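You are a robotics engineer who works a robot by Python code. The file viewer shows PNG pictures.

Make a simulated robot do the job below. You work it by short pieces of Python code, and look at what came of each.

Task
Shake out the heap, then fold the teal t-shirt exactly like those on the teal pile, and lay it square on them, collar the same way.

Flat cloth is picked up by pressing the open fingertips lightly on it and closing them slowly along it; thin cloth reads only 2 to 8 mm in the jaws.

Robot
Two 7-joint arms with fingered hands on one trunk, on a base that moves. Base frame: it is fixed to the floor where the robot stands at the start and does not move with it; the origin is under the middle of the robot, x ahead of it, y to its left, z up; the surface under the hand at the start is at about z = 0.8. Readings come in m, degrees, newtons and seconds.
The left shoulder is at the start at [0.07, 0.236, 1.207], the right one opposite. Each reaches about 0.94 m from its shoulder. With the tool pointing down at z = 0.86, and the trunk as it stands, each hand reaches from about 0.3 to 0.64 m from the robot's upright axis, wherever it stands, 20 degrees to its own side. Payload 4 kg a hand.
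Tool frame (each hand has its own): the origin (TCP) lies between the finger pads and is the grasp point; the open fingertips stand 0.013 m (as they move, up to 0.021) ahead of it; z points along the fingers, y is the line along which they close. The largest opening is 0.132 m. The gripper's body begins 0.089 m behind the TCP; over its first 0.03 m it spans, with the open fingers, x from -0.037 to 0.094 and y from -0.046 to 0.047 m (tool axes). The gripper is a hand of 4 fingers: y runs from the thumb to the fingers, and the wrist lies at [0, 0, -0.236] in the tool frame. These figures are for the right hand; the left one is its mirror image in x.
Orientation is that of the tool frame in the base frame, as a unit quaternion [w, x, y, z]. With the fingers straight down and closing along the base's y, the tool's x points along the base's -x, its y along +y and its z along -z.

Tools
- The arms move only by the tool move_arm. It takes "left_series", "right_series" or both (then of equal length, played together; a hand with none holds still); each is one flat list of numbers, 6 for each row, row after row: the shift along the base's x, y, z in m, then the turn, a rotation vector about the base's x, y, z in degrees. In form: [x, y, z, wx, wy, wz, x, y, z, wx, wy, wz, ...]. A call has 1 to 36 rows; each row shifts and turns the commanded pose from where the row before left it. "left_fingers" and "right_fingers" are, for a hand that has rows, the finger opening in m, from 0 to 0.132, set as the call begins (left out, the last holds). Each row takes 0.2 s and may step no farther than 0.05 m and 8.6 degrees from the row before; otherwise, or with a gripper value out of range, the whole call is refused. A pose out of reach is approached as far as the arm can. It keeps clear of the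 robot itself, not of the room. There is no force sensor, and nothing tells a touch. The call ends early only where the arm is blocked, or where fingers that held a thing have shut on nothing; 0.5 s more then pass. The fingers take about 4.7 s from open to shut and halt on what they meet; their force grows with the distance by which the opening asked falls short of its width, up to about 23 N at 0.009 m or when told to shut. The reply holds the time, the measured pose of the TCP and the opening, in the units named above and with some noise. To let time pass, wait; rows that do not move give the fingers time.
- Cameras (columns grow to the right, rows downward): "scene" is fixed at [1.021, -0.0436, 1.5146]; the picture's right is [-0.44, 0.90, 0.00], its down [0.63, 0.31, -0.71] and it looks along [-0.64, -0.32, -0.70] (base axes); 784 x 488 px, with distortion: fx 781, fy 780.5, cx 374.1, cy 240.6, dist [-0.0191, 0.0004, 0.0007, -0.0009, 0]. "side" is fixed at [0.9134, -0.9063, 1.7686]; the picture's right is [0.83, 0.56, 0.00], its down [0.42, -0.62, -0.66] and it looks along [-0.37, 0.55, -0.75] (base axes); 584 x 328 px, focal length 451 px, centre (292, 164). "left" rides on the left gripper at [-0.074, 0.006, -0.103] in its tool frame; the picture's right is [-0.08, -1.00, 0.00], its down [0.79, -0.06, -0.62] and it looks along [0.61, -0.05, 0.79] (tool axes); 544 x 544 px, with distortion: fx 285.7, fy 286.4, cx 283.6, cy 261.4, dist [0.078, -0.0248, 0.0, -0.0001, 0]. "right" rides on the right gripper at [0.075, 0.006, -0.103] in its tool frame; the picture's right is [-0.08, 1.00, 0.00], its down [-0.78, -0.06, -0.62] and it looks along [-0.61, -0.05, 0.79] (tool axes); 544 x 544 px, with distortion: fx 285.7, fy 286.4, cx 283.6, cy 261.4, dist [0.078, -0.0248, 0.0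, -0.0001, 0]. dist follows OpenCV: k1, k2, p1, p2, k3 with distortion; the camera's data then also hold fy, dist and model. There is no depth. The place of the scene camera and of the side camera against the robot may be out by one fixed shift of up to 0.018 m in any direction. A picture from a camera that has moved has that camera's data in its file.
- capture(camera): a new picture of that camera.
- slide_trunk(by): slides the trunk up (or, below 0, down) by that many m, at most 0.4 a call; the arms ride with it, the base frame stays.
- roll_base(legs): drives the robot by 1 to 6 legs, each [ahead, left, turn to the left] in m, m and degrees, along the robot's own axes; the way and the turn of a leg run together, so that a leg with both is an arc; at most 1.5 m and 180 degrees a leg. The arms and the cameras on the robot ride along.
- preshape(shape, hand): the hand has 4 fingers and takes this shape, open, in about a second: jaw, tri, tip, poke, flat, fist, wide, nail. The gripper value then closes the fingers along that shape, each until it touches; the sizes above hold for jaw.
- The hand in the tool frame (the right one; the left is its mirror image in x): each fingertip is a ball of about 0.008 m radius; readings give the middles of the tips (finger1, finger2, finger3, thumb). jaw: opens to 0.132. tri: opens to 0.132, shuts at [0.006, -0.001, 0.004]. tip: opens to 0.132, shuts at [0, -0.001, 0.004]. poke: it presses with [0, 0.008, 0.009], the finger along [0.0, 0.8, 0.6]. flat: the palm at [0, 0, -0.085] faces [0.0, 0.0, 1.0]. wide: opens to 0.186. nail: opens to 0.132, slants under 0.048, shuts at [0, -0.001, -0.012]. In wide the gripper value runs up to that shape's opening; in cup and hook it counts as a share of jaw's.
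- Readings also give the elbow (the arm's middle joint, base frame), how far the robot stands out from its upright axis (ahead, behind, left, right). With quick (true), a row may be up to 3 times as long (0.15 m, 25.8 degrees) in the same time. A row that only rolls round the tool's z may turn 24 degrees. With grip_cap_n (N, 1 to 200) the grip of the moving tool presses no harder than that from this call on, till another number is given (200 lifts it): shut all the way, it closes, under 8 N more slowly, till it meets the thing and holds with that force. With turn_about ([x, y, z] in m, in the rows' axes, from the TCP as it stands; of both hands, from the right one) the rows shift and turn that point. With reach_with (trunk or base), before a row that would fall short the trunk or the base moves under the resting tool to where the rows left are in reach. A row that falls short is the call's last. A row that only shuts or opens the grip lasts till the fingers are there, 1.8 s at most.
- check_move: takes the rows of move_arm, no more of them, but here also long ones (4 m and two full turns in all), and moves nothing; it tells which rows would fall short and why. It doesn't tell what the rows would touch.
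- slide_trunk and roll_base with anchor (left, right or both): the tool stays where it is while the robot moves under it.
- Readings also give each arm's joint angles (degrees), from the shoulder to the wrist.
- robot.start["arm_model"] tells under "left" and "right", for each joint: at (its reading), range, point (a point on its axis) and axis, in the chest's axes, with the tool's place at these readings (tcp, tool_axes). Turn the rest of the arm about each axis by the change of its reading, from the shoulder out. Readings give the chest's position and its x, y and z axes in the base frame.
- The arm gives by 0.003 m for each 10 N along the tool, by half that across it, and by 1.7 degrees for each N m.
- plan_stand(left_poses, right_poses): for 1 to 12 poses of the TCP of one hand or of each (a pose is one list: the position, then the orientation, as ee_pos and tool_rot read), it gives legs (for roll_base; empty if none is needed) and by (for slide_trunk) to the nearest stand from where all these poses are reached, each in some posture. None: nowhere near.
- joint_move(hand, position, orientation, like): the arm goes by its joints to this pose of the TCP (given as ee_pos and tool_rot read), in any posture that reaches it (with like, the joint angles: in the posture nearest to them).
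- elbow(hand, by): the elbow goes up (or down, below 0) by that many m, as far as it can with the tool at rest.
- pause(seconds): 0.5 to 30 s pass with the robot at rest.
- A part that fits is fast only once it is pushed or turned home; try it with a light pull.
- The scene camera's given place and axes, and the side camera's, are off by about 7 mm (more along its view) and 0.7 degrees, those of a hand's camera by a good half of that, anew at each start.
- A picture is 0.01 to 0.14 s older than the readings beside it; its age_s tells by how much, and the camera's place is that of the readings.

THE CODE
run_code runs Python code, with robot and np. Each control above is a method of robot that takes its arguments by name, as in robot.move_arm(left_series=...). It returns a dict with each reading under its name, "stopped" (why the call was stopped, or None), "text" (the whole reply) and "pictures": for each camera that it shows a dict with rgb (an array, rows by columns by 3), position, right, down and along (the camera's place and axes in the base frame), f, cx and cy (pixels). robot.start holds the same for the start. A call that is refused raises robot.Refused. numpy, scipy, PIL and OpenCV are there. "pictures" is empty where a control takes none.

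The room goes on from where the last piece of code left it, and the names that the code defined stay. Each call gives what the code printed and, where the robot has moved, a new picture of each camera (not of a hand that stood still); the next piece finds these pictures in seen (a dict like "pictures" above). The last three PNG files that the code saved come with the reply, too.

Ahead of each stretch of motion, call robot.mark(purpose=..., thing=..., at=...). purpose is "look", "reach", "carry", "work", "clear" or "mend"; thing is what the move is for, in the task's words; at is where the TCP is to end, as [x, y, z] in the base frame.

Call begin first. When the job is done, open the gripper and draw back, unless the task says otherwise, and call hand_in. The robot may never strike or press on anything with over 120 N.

Request:
begin()

```text
The code runs in /workdir/runs/start0.
clock: 0.0
left_ee_pos: [0.4854, -0.0116, 1.054]
left_tool_rot: [-0.002, 0.003, 1.0, -0.002]
left_opening: 0.1317
left_shape: jaw
left_fingertips: [[-0.0227, 0.0734, 0.0047], [0.0, 0.0741, 0.0044], [0.023, 0.0737, 0.0053], [-0.0003, -0.076, 0.0042]]
left_joint angles: [127.9, 7.8, -110.1, 97.1, -70.6, 35.5, -91.5]
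left_elbow: [0.3509, 0.2541, 1.412]
right_ee_pos: [0.4181, -0.4523, 1.0509]
right_tool_rot: [-0.005, -0.002, 1.0, 0.0]
right_opening: 0.1317
right_shape: jaw
right_fingertips: [[0.0229, 0.0739, 0.0055], [-0.0003, 0.0739, 0.0051], [-0.0227, 0.0742, 0.0052], [0.0004, -0.0746, 0.0042]]
right_joint angles: [-8.5, 127.9, 8.3, 114.1, -71.1, 32.9, 35.1]
right_elbow: [0.1329, -0.507, 1.4172]
trunk travel left (down, up): [-0.686, 0.254]
robot x, y, heading: [-0.0022, 0.0031, -0.0]
stands out: [0.59, 0.29, 0.32, 0.59]
chest position: [0.0034, -0.002, 1.2068]
chest axes: [[1.0, 0.0, -0.003], [0.0, 1.0, 0.0016], [0.003, -0.0016, 1.0]]
at 0 s; pictures: scene, right, left, side
```

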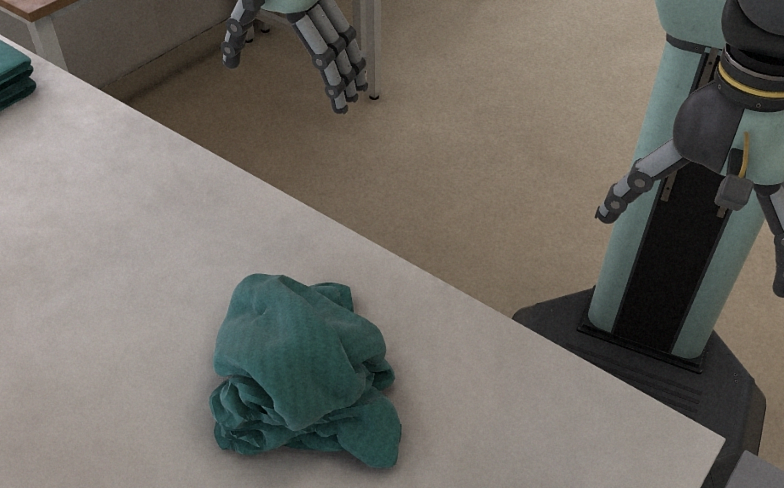

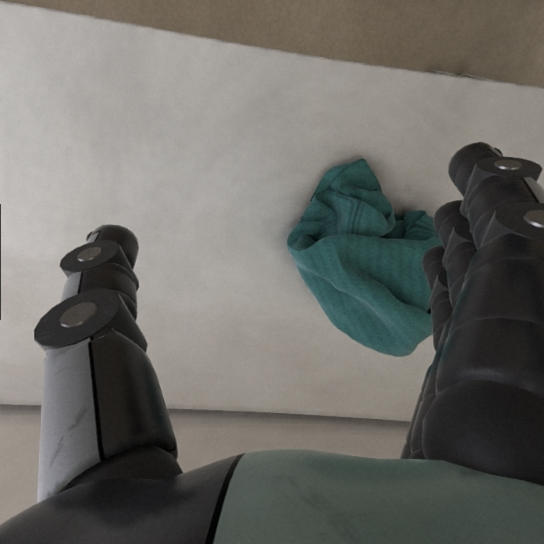

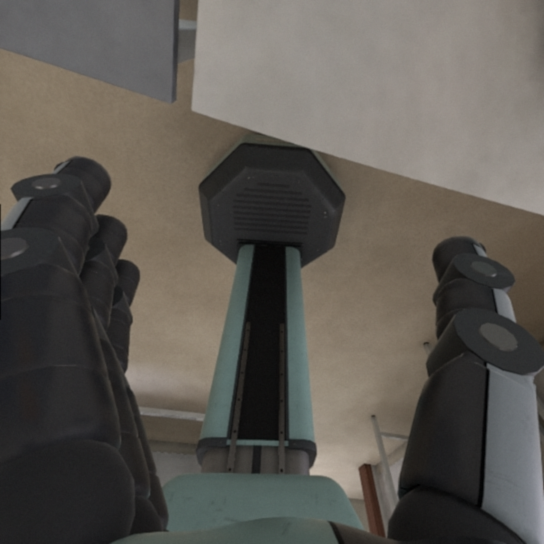

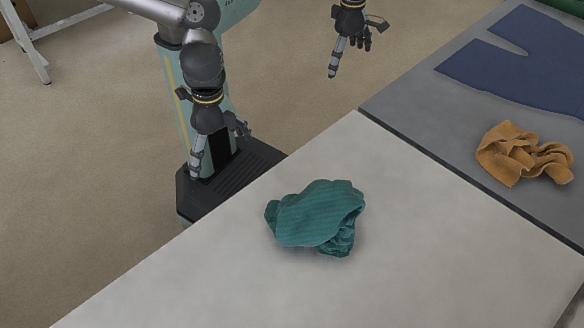

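```python
import numpy as np, cv2, json
from PIL import Image
s=robot.start
print(s.keys())
for k,v in s['pictures'].items():
    print(k,{a:(b if a!='rgb' else b.shape) for a,b in v.items()})
print(json.dumps(s['arm_model'],default=lambda o:np.array(o).tolist()))
print(s['text'])
print([m for m in dir(robot) if not m.startswith('_')])
```

```text
dict_keys(['stopped', 'text', 'clock', 'left_ee_pos', 'left_tool_rot', 'left_opening', 'left_shape', 'left_fingertips', 'left_joint angles', 'left_elbow', 'right_ee_pos', 'right_tool_rot', 'right_opening', 'right_shape', 'right_fingertips', 'right_joint angles', 'right_elbow', 'trunk travel left (down, up)', 'robot x, y, heading', 'stands out', 'chest position', 'chest axes', 'pictures', 'arm_model'])
scene {'position': array([ 1.021 , -0.0436,  1.5146]), 'right': array([-0.4434,  0.8963,  0.    ]), 'down': array([ 0.629 ,  0.3112, -0.7124]), 'along': array([-0.6386, -0.3159, -0.7017]), 'f': 781.0, 'cx': 374.1, 'cy': 240.6, 'fy': 780.5, 'dist': array([-0.0191,  0.0004,  0.0007, -0.0009,  0.    ]), 'model': 'radial', 'age_s': 0.057, 'rgb': (488, 784, 3)}
right {'position': array([ 0.3438, -0.4468,  1.1539]), 'right': array([ 7.360e-02,  9.973e-01, -4.000e-04]), 'down': array([ 0.7915, -0.0581,  0.6084]), 'along': array([ 0.6066, -0.045 , -0.7936]), 'f': 285.7, 'cx': 283.6, 'cy': 261.4, 'fy': 286.4, 'dist': array([ 0.078 , -0.0248,  0.    , -0.0001,  0.    ]), 'model': 'radial', 'age_s': 0.035, 'rgb': (544, 544, 3)}
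left {'position': array([ 0.5605, -0.0057,  1.1566]), 'right': array([ 0.0726, -0.9973,  0.0034]), 'down': array([-0.7832, -0.0549,  0.6192]), 'along': array([-0.6174, -0.0476, -0.7852]), 'f': 285.7, 'cx': 283.6, 'cy': 261.4, 'fy': 286.4, 'dist': array([ 0.078 , -0.0248,  0.    , -0.0001,  0.    ]), 'model': 'radial', 'age_s': 0.053, 'rgb': (544, 544, 3)}
side {'position': array([ 0.9134, -0.9063,  1.7686]), 'right': array([0.8285, 0.56  , 0.    ]), 'down': array([ 0.4207, -0.6224, -0.6601]), 'along': array([-0.3696,  0.5469, -0.7512]), 'f': 450.6, 'cx': 292.0, 'cy': 164.0, 'age_s': 0.091, 'rgb': (328, 584, 3)}
{"left": {"at": [127.89, 7.82, -110.08, 97.07, -70.58, 35.46, -91.49], "range": [[-66.0, 170.0], [-23.0, 147.0], [-147.0, 147.0], [2.0, 144.0], [-84.0, 84.0], [-115.0, 115.0], [-172.0, 172.0]], "point": [[0.0664, 0.1642, 0.0002], [0.0664, 0.2375, 0.0001], [0.1477, 0.2517, 0.0637], [0.3471, 0.2558, 0.2062], [0.4325, -0.007, 0.1506], [0.4782, -0.0065, 0.0868], [0.4784, -0.0069, 0.0318]], "axis": [[0.0, -1.0, 0.0016], [-0.6165, 0.0013, 0.7873], [-0.78, -0.137, -0.6106], [0.5423, 0.3389, -0.7688], [-0.8125, -0.0213, -0.5825], [-0.0213, 0.9997, -0.0069], [-0.0031, 0.0068, 1.0]], "slides": [false, false, false, false, false, false, false], "tcp": [0.479, -0.0081, -0.1495], "tool_axes": [[-1.0, 0.0046, -0.0031], [0.0046, 1.0, -0.0068], [0.0031, -0.0068, -1.0]]}, "right": {"at": [-8.54, 127.86, 8.3, 114.12, -71.08, 32.88, 35.12], "range": [[-66.0, 170.0], [-23.0, 147.0], [-147.0, 147.0], [2.0, 144.0], [-84.0, 84.0], [-115.0, 115.0], [-172.0, 172.0]], "point": [[0.0664, -0.1603, 0.0007], [0.0664, -0.2336, 0.0009], [0.0757, -0.3157, 0.0643], [0.1286, -0.5047, 0.2112], [0.3883, -0.4132, 0.1506], [0.4127, -0.4482, 0.0846], [0.4124, -0.4483, 0.0296]], "axis": [[0.0, -1.0, 0.0016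], [-0.9894, 0.0002, 0.1455], [0.0893, -0.7886, 0.6085], [-0.0291, 0.6086, 0.793], [0.4883, -0.6836, 0.5425], [0.8156, 0.5786, -0.0052], [-0.0044, -0.0027, -1.0]], "slides": [false, false, false, false, false, false, false], "tcp": [0.4116, -0.4488, -0.1517], "tool_axes": [[-1.0, -0.004, 0.0044], [-0.0041, 1.0, -0.0027], [-0.0044, -0.0027, -1.0]]}}
clock: 0.0
left_ee_pos: [0.4854, -0.0116, 1.054]
left_tool_rot: [-0.002, 0.003, 1.0, -0.002]
left_opening: 0.1317
left_shape: jaw
left_fingertips: [[-0.0227, 0.0734, 0.0047], [0.0, 0.0741, 0.0044], [0.023, 0.0737, 0.0053], [-0.0003, -0.076, 0.0042]]
left_joint angles: [127.9, 7.8, -110.1, 97.1, -70.6, 35.5, -91.5]
left_elbow: [0.3509, 0.2541, 1.412]
right_ee_pos: [0.4181, -0.4523, 1.0509]
right_tool_rot: [-0.005, -0.002, 1.0, 0.0]
right_opening: 0.1317
right_shape: jaw
right_fingertips: [[0.0229, 0.0739, 0.0055], [-0.0003, 0.0739, 0.0051], [-0.0227, 0.0742, 0.0052], [0.0004, -0.0746, 0.0042]]
right_joint angles: [-8.5, 127.9, 8.3, 114.1, -71.1, 32.9, 35.1]
right_elbow: [0.1329, -0.507, 1.4172]
trunk travel left (down, up): [-0.686, 0.254]
robot x, y, heading: [-0.0022, 0.0031, -0.0]
stands out: [0.59, 0.29, 0.32, 0.59]
chest position: [0.0034, -0.002, 1.2068]
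chest axes: [[1.0, 0.0, -0.003], [0.0, 1.0, 0.0016], [0.003, -0.0016, 1.0]]
['Refused', 'start']
at 0 s; pictures: none, as the robot has not moved
```

```python
from scipy.spatial.transform import Rotation as Rot
def Kmat(p): return np.array([[p['f'],0,p['cx']],[0,p.get('fy',p['f']),p['cy']],[0,0,1.]])
def Rm(p): return np.array([p['right'],p['down'],p['along']])
def dist(p): return np.array(p.get('dist',np.zeros(5)),float)
def ray(p,uv):
    n=cv2.undistortPoints(np.array(uv,float).reshape(-1,1,2),Kmat(p),dist(p)).reshape(-1,2)
    d=np.c_[n,np.ones(len(n))]@Rm(p)
    return d/np.linalg.norm(d,axis=1)[:,None]
def onz(p,uv,z=0.8):
    d=ray(p,uv); o=np.array(p['position'])
    return o+d*((z-o[2])/d[:,2])[:,None]
def proj(p,P):
    P=np.array(P,float).reshape(-1,3)
    c=(P-np.array(p['position']))@Rm(p).T
    uv,_=cv2.projectPoints(c,np.zeros(3),np.zeros(3),Kmat(p),dist(p))
    uv=uv.reshape(-1,2); 
    r=np.hypot(c[:,0],c[:,1])/np.maximum(c[:,2],1e-6)
    uv[(c[:,2]<=0)|(r>1.5)]=-1e4
    return uv
def tri(pairs):
    A=np.zeros((3,3));b=np.zeros(3)
    L=[]
    for p,uv in pairs:
        d=ray(p,[uv])[0];o=np.array(p['position']);M=np.eye(3)-np.outer(d,d);A+=M;b+=M@o;L.append((M,o))
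    X=np.linalg.solve(A,b)
    return X,[np.linalg.norm(M@(X-o)) for M,o in L]
def crop(p,box=None,sc=2,name='c.png',gamma=1.0):
    im=p['rgb']
    if box: im=im[box[1]:box[3],box[0]:box[2]]
    im=cv2.resize(im,None,fx=sc,fy=sc,interpolation=cv2.INTER_CUBIC)
    if gamma!=1: im=(255*(im/255.)**gamma).astype(np.uint8)
    Image.fromarray(im).save(name)
def ortho(p,xr=(0.1,1.3),yr=(-1.3,0.3),z=0.8,res=0.002,name=None,grid=0.1,gamma=1.0):
    # picture: up = +x, left = +y
    xs=np.arange(xr[1],xr[0],-res);ys=np.arange(yr[1],yr[0],-res)
    Y,X=np.meshgrid(ys,xs)
    uv=proj(p,np.c_[X.ravel(),Y.ravel(),np.full(X.size,z)]).astype(np.float32)
    im=cv2.remap(p['rgb'],uv[:,0].reshape(X.shape),uv[:,1].reshape(X.shape),cv2.INTER_CUBIC)
    if gamma!=1: im=(255*(im/255.)**gamma).astype(np.uint8)
    im=np.ascontiguousarray(im)
    if grid:
        for x in np.arange(np.ceil(xr[0]/grid)*grid,xr[1],grid):
            r=int(round((xr[1]-x)/res)); cv2.line(im,(0,r),(im.shape[1],r),(255,255,0),1); cv2.putText(im,'%.2f'%x,(2,r-2),0,0.4,(255,0,0),1)
        for y in np.arange(np.ceil(yr[0]/grid)*grid,yr[1],grid):
            c=int(round((yr[1]-y)/res)); cv2.line(im,(c,0),(c,im.shape[0]),(255,255,0),1); cv2.putText(im,'%.2f'%y,(c+2,12),0,0.4,(255,0,0),1)
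    if name: Image.fromarray(im).save(name)
    return im
P=s['pictures']
ortho(P['scene'],name='a.png',xr=(-0.1,1.3),yr=(-1.5,0.5));ortho(P['side'],name='b.png',xr=(-0.1,1.5),yr=(-1.5,0.9),res=0.0025);ortho(P['right'],name='c.png',xr=(-0.1,1.5),yr=(-1.5,0.5))
print(tri([(P['scene'],(725,438)),(P['side'],(355,110)),(P['left'],(192,110))]))
print(tri([(P['scene'],(725,438)),(P['side'],(355,110))]))
```

```text
(array([0.48445256, 0.08677234, 0.81550858]), [np.float64(0.0030006235442107646), np.float64(0.0025026632018827683), np.float64(0.003666449060884656)])
(array([0.48005193, 0.09048667, 0.81135114]), [np.float64(0.00010729290862096287), np.float64(0.00010729290862103262)])
at 0 s; pictures: a.png, b.png, c.png
```

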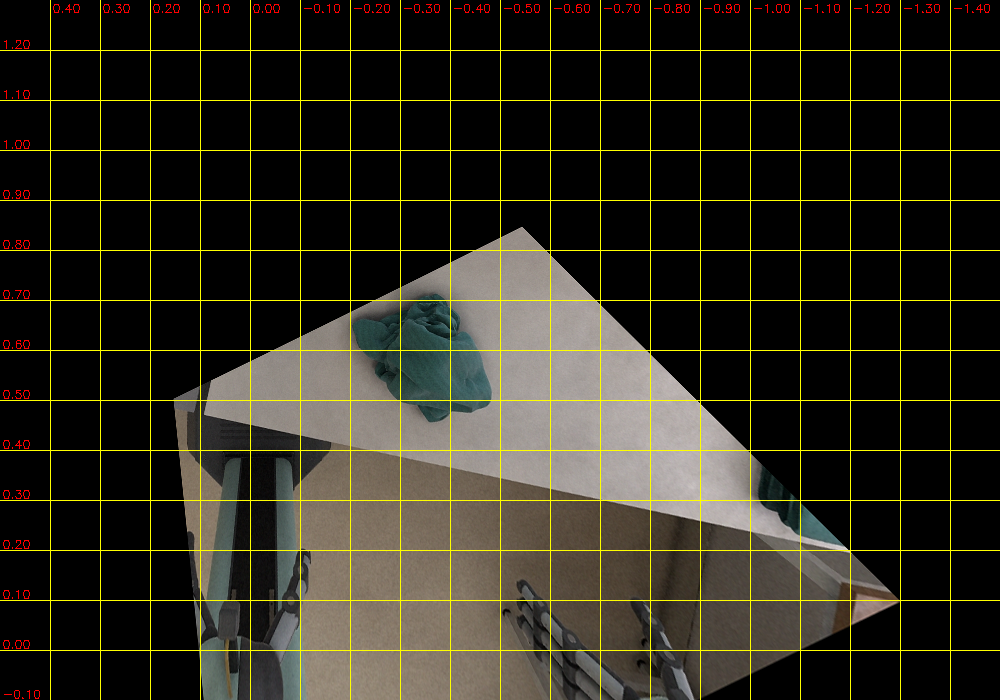

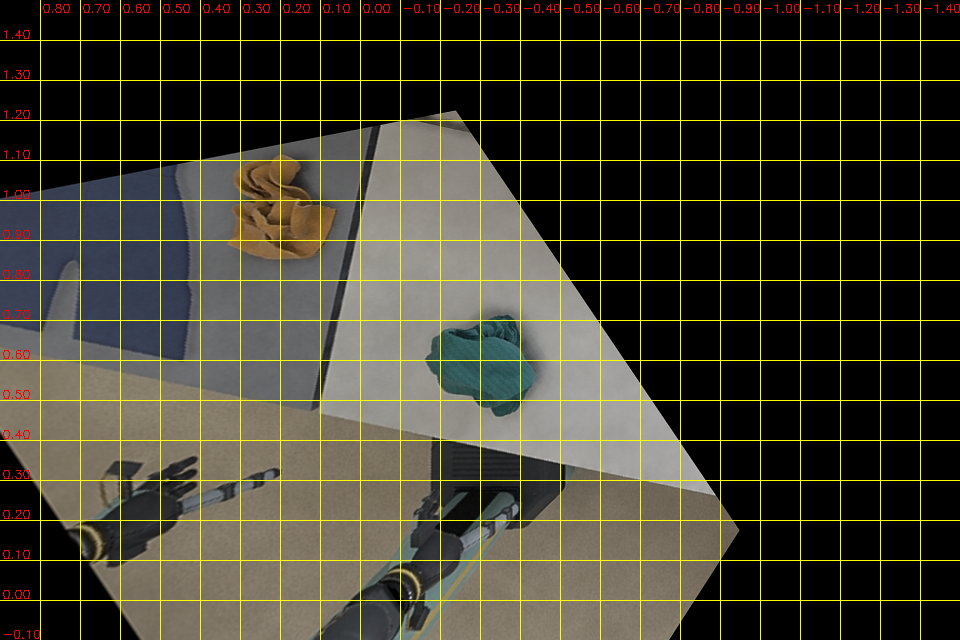

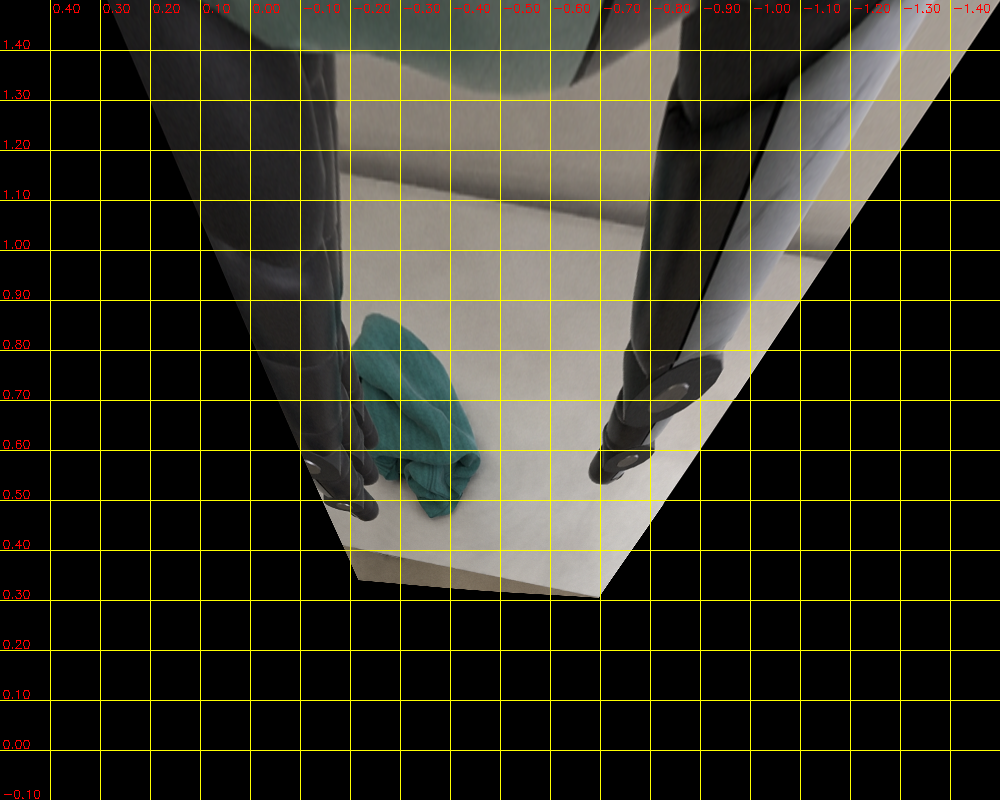

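```python
crop(P['scene'],(190,255,420,488),4,'a.png',0.7)
crop(P['side'],(250,165,380,270),7,'b.png',0.7)
crop(P['right'],(270,140,460,370),4,'c.png',0.7)
```

```text
at 0 s; pictures: a.png, b.png, c.png
```

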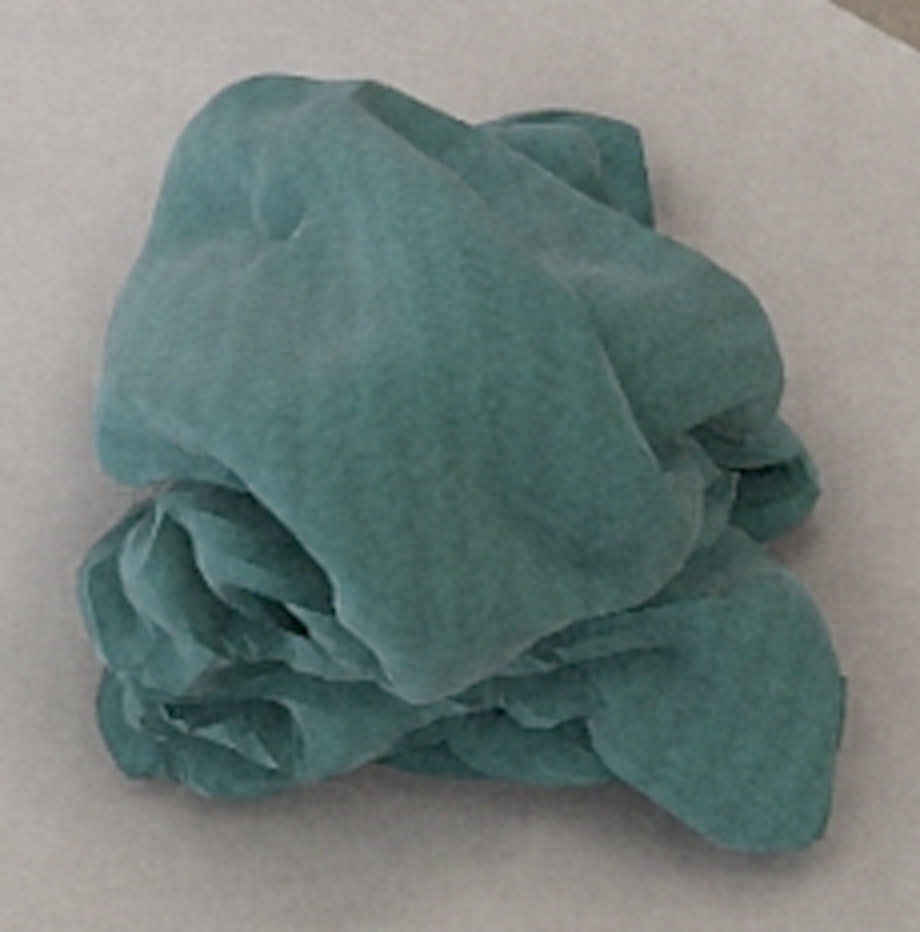

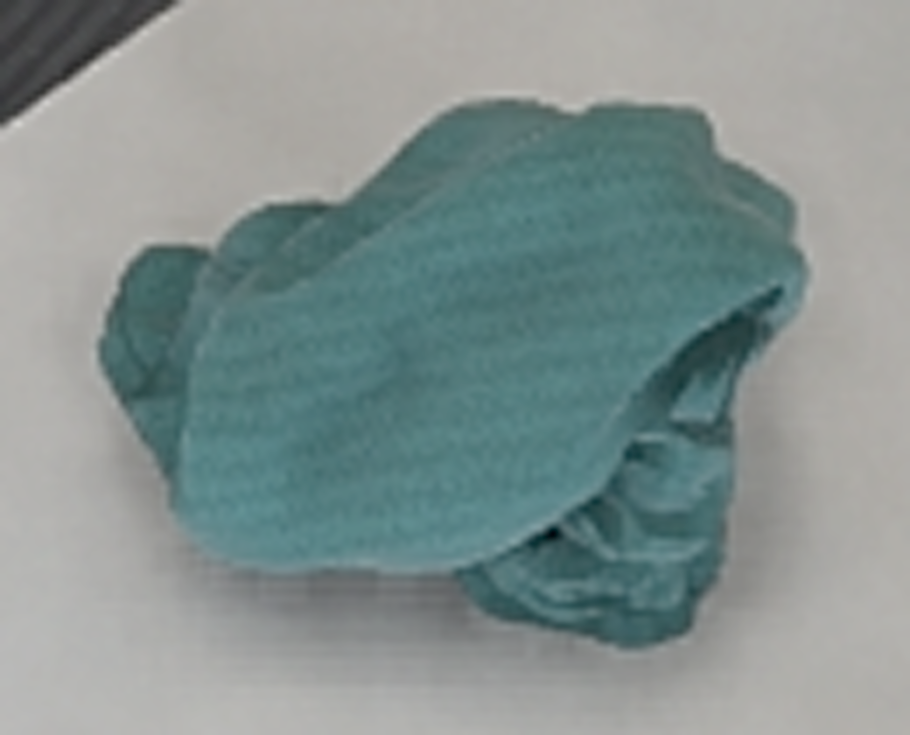

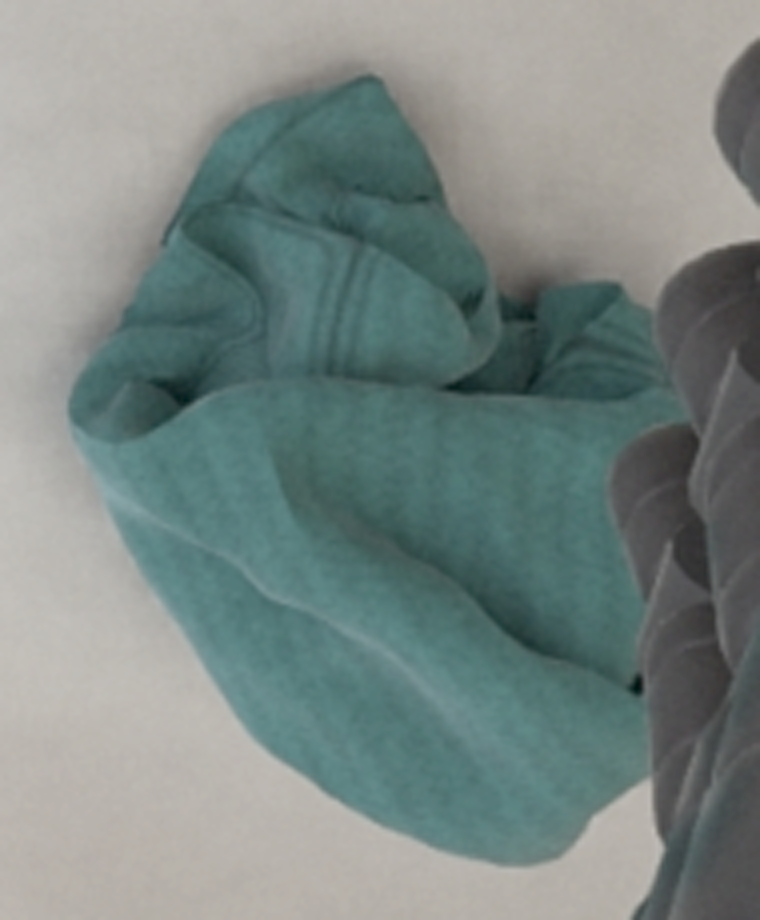

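```python
crop(P['scene'],(0,0,160,140),6,'a.png',0.6)
crop(P['side'],None,2,'b.png',0.8)
```

```text
at 0 s; pictures: a.png, b.png
```

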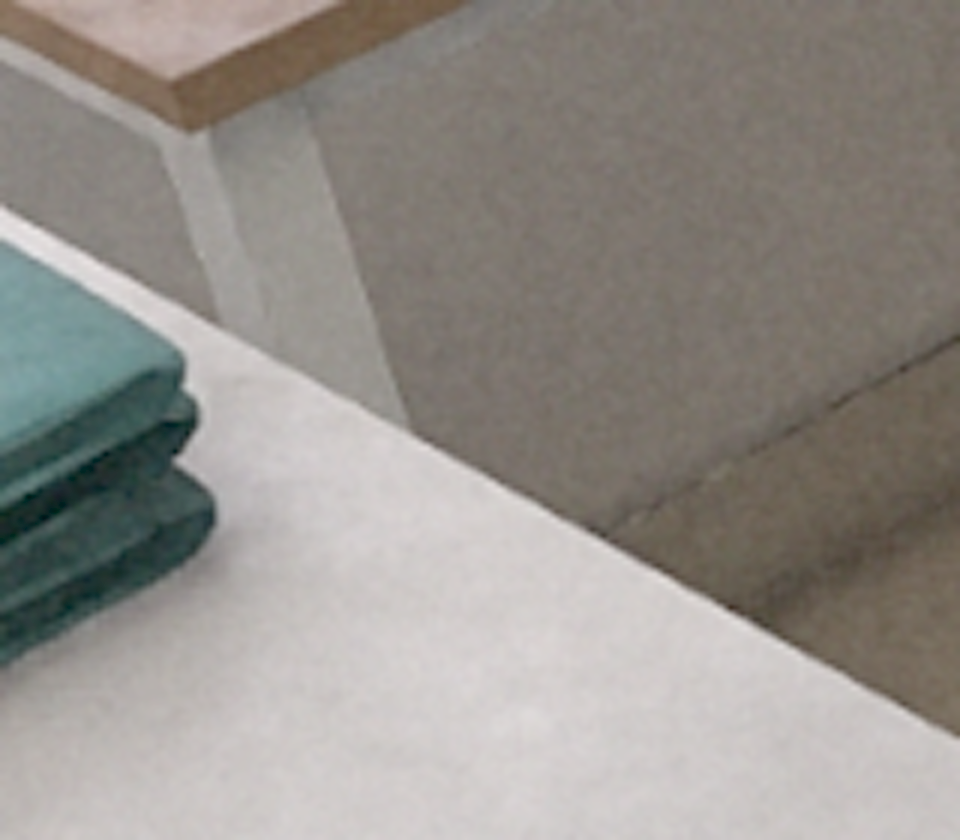

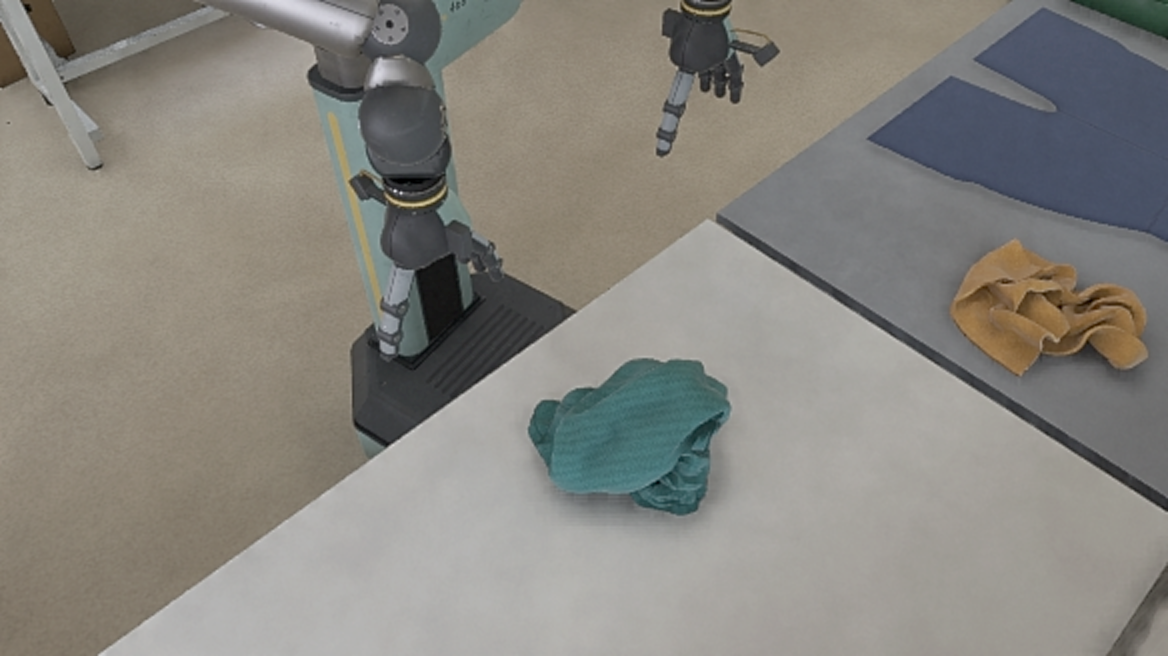

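```python
def edge_pts(p,a,b,n=30,w=5):
    g=cv2.GaussianBlur(p['rgb'].astype(np.float32).mean(2),(0,0),0.8)
    a=np.array(a,float);b=np.array(b,float);d=(b-a)/np.linalg.norm(b-a);nn=np.array([-d[1],d[0]])
    out=[]
    for t in np.linspace(0,1,n):
        c=a+(b-a)*t; ss=np.arange(-w,w+.01,0.1); q=(c+ss[:,None]*nn).astype(np.float32)
        from scipy.ndimage import map_coordinates
        v=map_coordinates(g,[q[:,1],q[:,0]],order=3)
        k=np.argmax(np.abs(np.gradient(v))); out.append(q[k])
    return np.array(out)
E={'scene':edge_pts(P['scene'],(60,69),(715,433)),'side':edge_pts(P['side'],(60,320),(350,113)),'right':edge_pts(P['right'],(20,5),(400,69),w=7),'left':edge_pts(P['left'],(200,113),(530,212),w=7)}
for z in (0.79,0.8,0.81,0.82):
    o=[]
    for k,e in E.items():
        X=onz(P[k],e,z); c=np.polyfit(X[:,1],X[:,0],1); o.append((k,round(np.degrees(np.arctan(c[0])),2),round(np.polyval(c,-0.2),4),round(np.std(X[:,0]-np.polyval(c,X[:,1])),4)))
    print(z,o)
print(onz(P['side'],[(355,110),(584,256),(555,327)],0.805))
print(onz(P['scene'],[(725,438),(35,87),(0,110)],0.805))
print(onz(P['right'],[(170,408),(400,419),(20,404)],0.805))
```

```text
0.79 [('scene', np.float64(12.06), np.float64(0.4004), np.float64(0.0001)), ('side', np.float64(11.69), np.float64(0.3981), np.float64(0.0003)), ('right', np.float64(11.58), np.float64(0.4077), np.float64(0.0006)), ('left', np.float64(12.05), np.float64(0.4192), np.float64(0.0002))]
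0.8 [('scene', np.float64(12.06), np.float64(0.4085), np.float64(0.0001)), ('side', np.float64(11.69), np.float64(0.4049), np.float64(0.0003)), ('right', np.float64(11.58), np.float64(0.4074), np.float64(0.0006)), ('left', np.float64(12.05), np.float64(0.4219), np.float64(0.0002))]
0.81 [('scene', np.float64(12.06), np.float64(0.4166), np.float64(0.0001)), ('side', np.float64(11.69), np.float64(0.4116), np.float64(0.0003)), ('right', np.float64(11.58), np.float64(0.407), np.float64(0.0006)), ('left', np.float64(12.05), np.float64(0.4246), np.float64(0.0002))]
0.82 [('scene', np.float64(12.06), np.float64(0.4247), np.float64(0.0001)), ('side', np.float64(11.69), np.float64(0.4184), np.float64(0.0003)), ('right', np.float64(11.58), np.float64(0.4066), np.float64(0.0006)), ('left', np.float64(12.05), np.float64(0.4273), np.float64(0.0001))]
[[ 0.47728651  0.09700093  0.805     ]
 [ 1.18876692 -0.05500396  0.805     ]
 [ 1.17245812 -0.27498012  0.805     ]]
[[ 0.47503531  0.09174009  0.805     ]
 [ 0.30007862 -1.01518     0.805     ]
 [ 0.37315072 -1.01830313  0.805     ]]
[[ 1.0359016  -0.77412998  0.805     ]
 [ 1.13214102 -0.20954471  0.805     ]
 [ 0.97613656 -1.09968705  0.805     ]]
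at 0 s; pictures: none, as the robot has not moved
```

```python
TH=np.radians(-11.85); C0=np.array([0.475,0.093,0.]); RT=Rot.from_euler('z',TH).as_matrix()
def W(u,v=None,z=None):
    q=np.array(u,float) if v is None else np.array([u,v,z],float)
    return q@RT.T+C0
def T(X): return (np.array(X,float)-C0)@RT
np.set_printoptions(precision=4,suppress=True,linewidth=160)
print('floor',T(onz(P['scene'],[(375,98),(265,32),(125,102),(230,55),(103,89),(160,62)],0.0)))
for z in (0.7,0.75,0.8): print('desk corner',z,T(onz(P['scene'],[(29,13),(0,0),(60,0)],z)))
print('base',T(onz(P['left'],[(243,142),(310,149),(345,195),(199,186)],0.2)), T([0,0,0]))
print(T(onz(P['side'],[(355,110),(584,256),(555,327)],0.805)))
print(T(onz(P['right'],[(170,408),(400,419),(20,404)],0.805)))
crop(P['scene'],(0,0,420,200),3,'a.png',0.6)
crop(P['left'],None,2,'b.png',0.6)
```

```text
floor [[-1.1917 -1.3965  0.    ]
 [-1.2799 -1.9972  0.    ]
 [-0.6519 -2.0471  0.    ]
 [-1.0816 -1.983   0.    ]
 [-0.6555 -2.1697  0.    ]
 [-0.8923 -2.1481  0.    ]]
desk corner 0.7 [[-0.1775 -1.5365  0.7   ]
 [-0.1727 -1.6374  0.7   ]
 [-0.2532 -1.5327  0.7   ]]
desk corner 0.75 [[-0.1321 -1.4435  0.75  ]
 [-0.1276 -1.5382  0.75  ]
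 [-0.2031 -1.4399  0.75  ]]
desk corner 0.8 [[-0.0867 -1.3505  0.8   ]
 [-0.0824 -1.439   0.8   ]
 [-0.153  -1.3472  0.8   ]]
base [[-0.1927 -0.0335  0.2   ]
 [-0.1539 -0.2451  0.2   ]
 [-0.2694 -0.4186  0.2   ]
 [-0.3794  0.0864  0.2   ]] [-0.4458 -0.1886  0.    ]
[[ 0.0014  0.0044  0.805 ]
 [ 0.7289  0.0017  0.805 ]
 [ 0.7582 -0.2169  0.805 ]]
[[ 0.727  -0.7335  0.805 ]
 [ 0.7053 -0.1612  0.805 ]
 [ 0.7354 -1.0644  0.805 ]]
at 0 s; pictures: a.png, b.png
```

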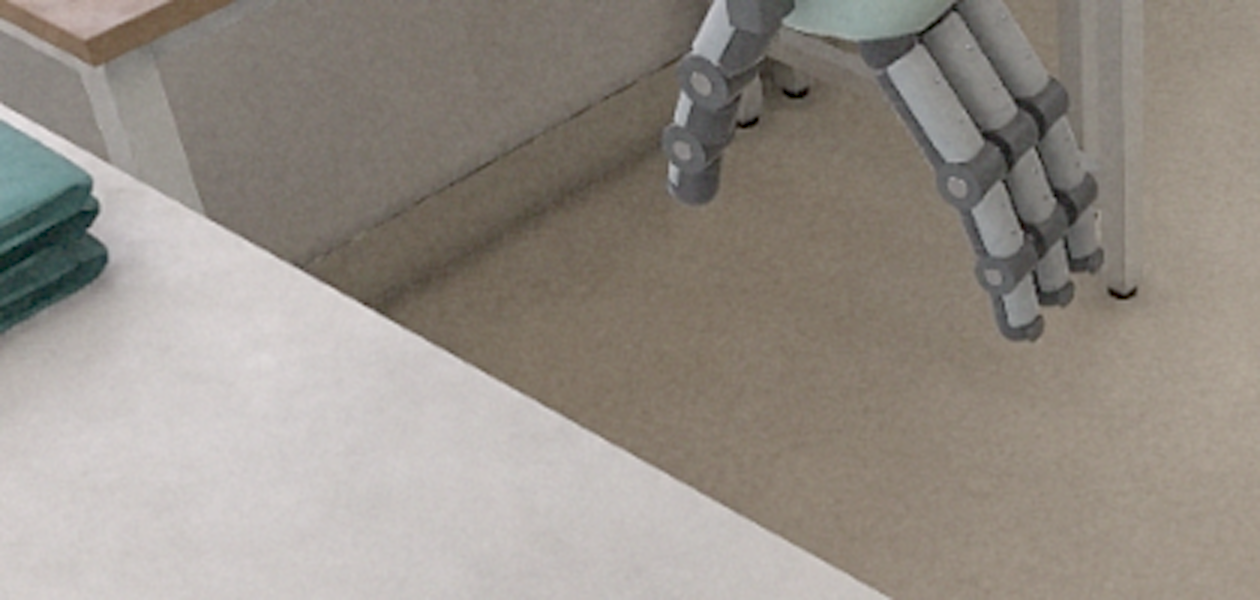

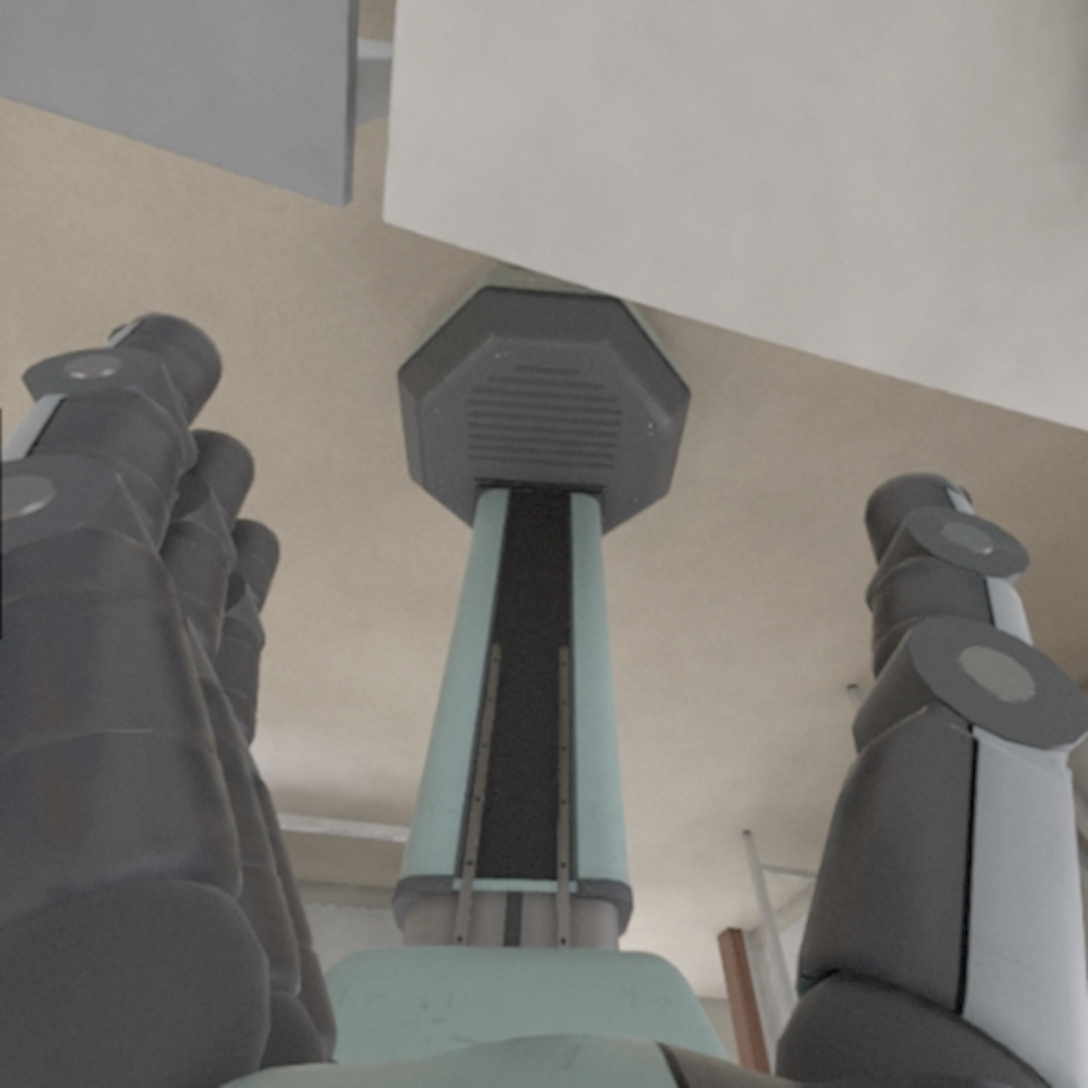

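```python
from scipy.spatial.transform import Slerp
RTr=Rot.from_matrix(RT)
R0=Rot.from_matrix(np.diag([-1.,1,-1]))
def q2R(q): return Rot.from_quat([q[1],q[2],q[3],q[0]])
def R2q(R): q=R.as_quat(); return [q[3],q[0],q[1],q[2]]
def ori(yaw=0,fwd=0,side=0):
    # table frame; yaw about z first, then lean fingertips forward (+u) and to the left (+v)
    return Rot.from_euler('x',side,degrees=True)*Rot.from_euler('y',-fwd,degrees=True)*Rot.from_euler('z',yaw,degrees=True)*R0
ST={'r':s}; CMD={}
def sync(r,hands=('left','right')):
    for h in hands: CMD[h]=(T(r[h+'_ee_pos']),RTr.inv()*q2R(r[h+'_tool_rot']))
sync(s)
def meas(h):
    r=ST['r']; return T(r[h+'_ee_pos']),RTr.inv()*q2R(r[h+'_tool_rot'])
def basepose():
    b=ST['r']['robot x, y, heading']; return T([b[0],b[1],0])[:2],b[2]-np.degrees(TH)
def rep(r=None):
    r=r or ST['r']
    print('t',r['clock'],'stopped',r['stopped'],'base',basepose(),'chest z',r['chest position'][2])
    for h in ('left','right'):
        p,R=meas(h); M=R.as_matrix()
        print(h,p,'z',M[:,2].round(2),'y',M[:,1].round(2),'open',r[h+'_opening'],'q',r[h+'_joint angles'],'elb',T(r[h+'_elbow']).round(2))
def drive(u,v,hd=0,**kw):
    (bu,bv),h=basepose(); d=Rot.from_euler('z',-h,degrees=True).apply([u-bu,v-bv,0]); dth=np.radians(hd-h)
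    if abs(dth)>1e-3:
        A=np.array([[np.sin(dth),-(1-np.cos(dth))],[1-np.cos(dth),np.sin(dth)]])/dth
        d=np.linalg.solve(A,d[:2])
    r=robot.roll_base(legs=[[float(d[0]),float(d[1]),float(np.degrees(dth))]],**kw); ST['r']=r; sync(r); rep(); return r
def mark(purpose,thing,at): robot.mark(purpose=purpose,thing=thing,at=[float(x) for x in W(at)])
mark('reach','the heap',[0.1,-0.55,1.05])
r=drive(-0.38,-0.56,0); print(r['text'])
```

```text
t 3.0 stopped None base (array([-0.3761, -0.5595]), np.float64(-0.34999999999999964)) chest z 1.2067
left [ 0.106  -0.5773  1.0539] z [-0. -0. -1.] y [ 0.01  1.   -0.  ] open 0.1317 q [127.9, 7.7, -110.1, 96.9, -70.6, 35.6, -91.6] elb [-0.03 -0.31  1.41]
right [ 0.0356 -1.0173  1.0506] z [-0.01  0.   -1.  ] y [0. 1. 0.] open 0.1317 q [-8.6, 127.8, 8.3, 114.0, -71.1, 33.0, 35.0] elb [-0.25 -1.07  1.42]
clock: 3.0
left_ee_pos: [0.4602, -0.4938, 1.0539]
left_tool_rot: [-0.002, 0.109, 0.994, -0.001]
left_opening: 0.1317
left_shape: jaw
left_fingertips: [[-0.0227, 0.0734, 0.0047], [0.0, 0.0741, 0.0044], [0.023, 0.0737, 0.0053], [-0.0003, -0.076, 0.0042]]
left_joint angles: [127.9, 7.7, -110.1, 96.9, -70.6, 35.6, -91.6]
left_elbow: [0.386, -0.206, 1.4118]
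right_ee_pos: [0.3009, -0.9099, 1.0506]
right_tool_rot: [-0.006, 0.105, 0.994, 0.002]
right_opening: 0.1317
right_shape: jaw
right_fingertips: [[0.0229, 0.0739, 0.0055], [-0.0003, 0.0739, 0.0051], [-0.0227, 0.0742, 0.0052], [0.0004, -0.0746, 0.0042]]
right_joint angles: [-8.6, 127.8, 8.3, 114.0, -71.1, 33.0, 35.0]
right_elbow: [0.0111, -0.9018, 1.417]
trunk travel left (down, up): [-0.686, 0.254]
robot x, y, heading: [-0.008, -0.3773, -12.2]
stands out: [0.59, 0.29, 0.31, 0.59]
chest position: [-0.0084, -0.3818, 1.2067]
chest axes: [[0.9772, -0.2125, -0.0031], [0.2125, 0.9772, 0.0026], [0.0024, -0.0032, 1.0]]
at 3 s; pictures: scene, right, left, side
```

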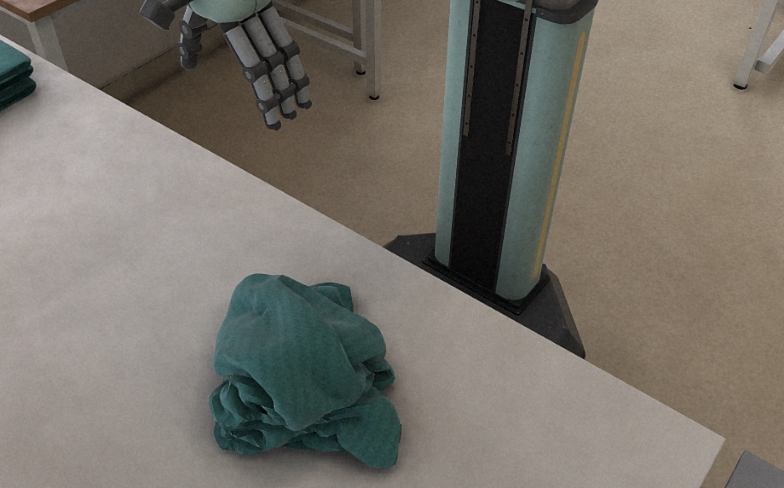

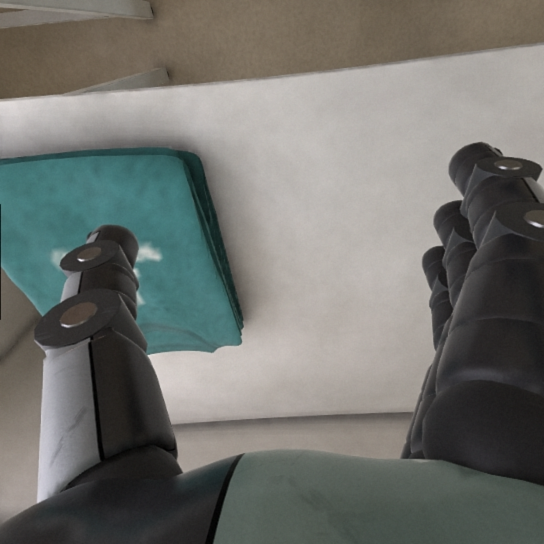

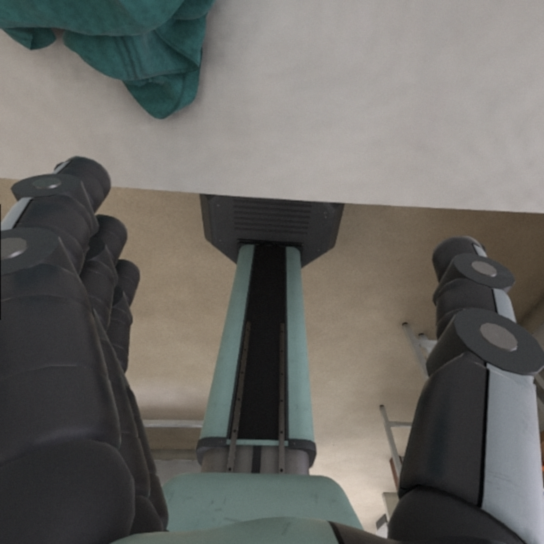

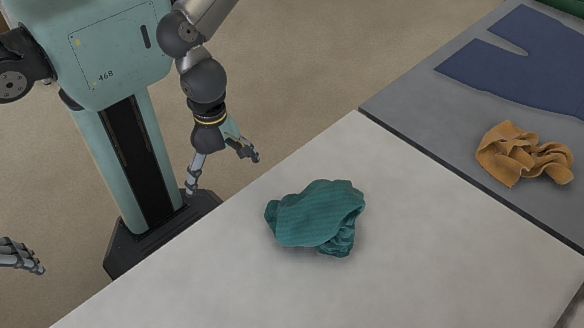

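```python
ZT=0.805
def top(p,ur=(-0.1,0.8),vr=(-1.6,0.1),z=ZT,res=0.0015,name=None,grid=0.1,gamma=0.8,marks=None):
    us=np.arange(ur[1],ur[0],-res);vs=np.arange(vr[1],vr[0],-res)
    V,U=np.meshgrid(vs,us)
    uv=proj(p,W(np.c_[U.ravel(),V.ravel(),np.full(U.size,z)])).astype(np.float32)
    im=cv2.remap(p['rgb'],uv[:,0].reshape(U.shape),uv[:,1].reshape(U.shape),cv2.INTER_CUBIC)
    if gamma!=1: im=(255*(im/255.)**gamma).astype(np.uint8)
    im=np.ascontiguousarray(im)
    if grid:
        ov=im.copy()
        for x in np.arange(np.ceil(ur[0]/grid-1e-6)*grid,ur[1],grid):
            r=int(round((ur[1]-x)/res)); cv2.line(ov,(0,r),(im.shape[1],r),(255,255,0),1)
        for y in np.arange(np.ceil(vr[0]/grid-1e-6)*grid,vr[1],grid):
            c=int(round((vr[1]-y)/res)); cv2.line(ov,(c,0),(c,im.shape[0]),(255,255,0),1)
        im=cv2.addWeighted(ov,0.35,im,0.65,0)
        for x in np.arange(np.ceil(ur[0]/grid-1e-6)*grid,ur[1],grid):
            r=int(round((ur[1]-x)/res)); cv2.putText(im,'%.2f'%x,(2,r-2),0,0.4,(255,0,0),1)
        for y in np.arange(np.ceil(vr[0]/grid-1e-6)*grid,vr[1],grid):
            c=int(round((vr[1]-y)/res)); cv2.putText(im,'%.2f'%y,(c+2,12),0,0.4,(255,0,0),1)
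    for m in (marks or []): cv2.circle(im,(int((vr[1]-m[1])/res),int((ur[1]-m[0])/res)),4,(255,0,255),1)
    if name: Image.fromarray(im).save(name)
    return im
def tz(p,uv,z=None): return T(onz(p,uv,ZT if z is None else z))
def ttri(pairs):
    X,e=tri(pairs); return T(X),np.round(e,4)
PIC={'p0':P,'p1':dict(seen)}
top(seen['right'],(-0.05,0.6),(-1.6,-0.95),0.86,0.0008,'a.png',0.05)
crop(seen['right'],(0,120,280,380),4,'b.png',0.6)
print(ttri([(seen['right'],(181,156)),(seen['scene'],(30,60))]))
crop(seen['left'],(0,0,260,160),4,'c.png',0.6)
```

```text
(array([ 0.0481, -1.1238,  0.8503]), array([0.0005, 0.0005]))
at 3 s; pictures: a.png, b.png, c.png
```

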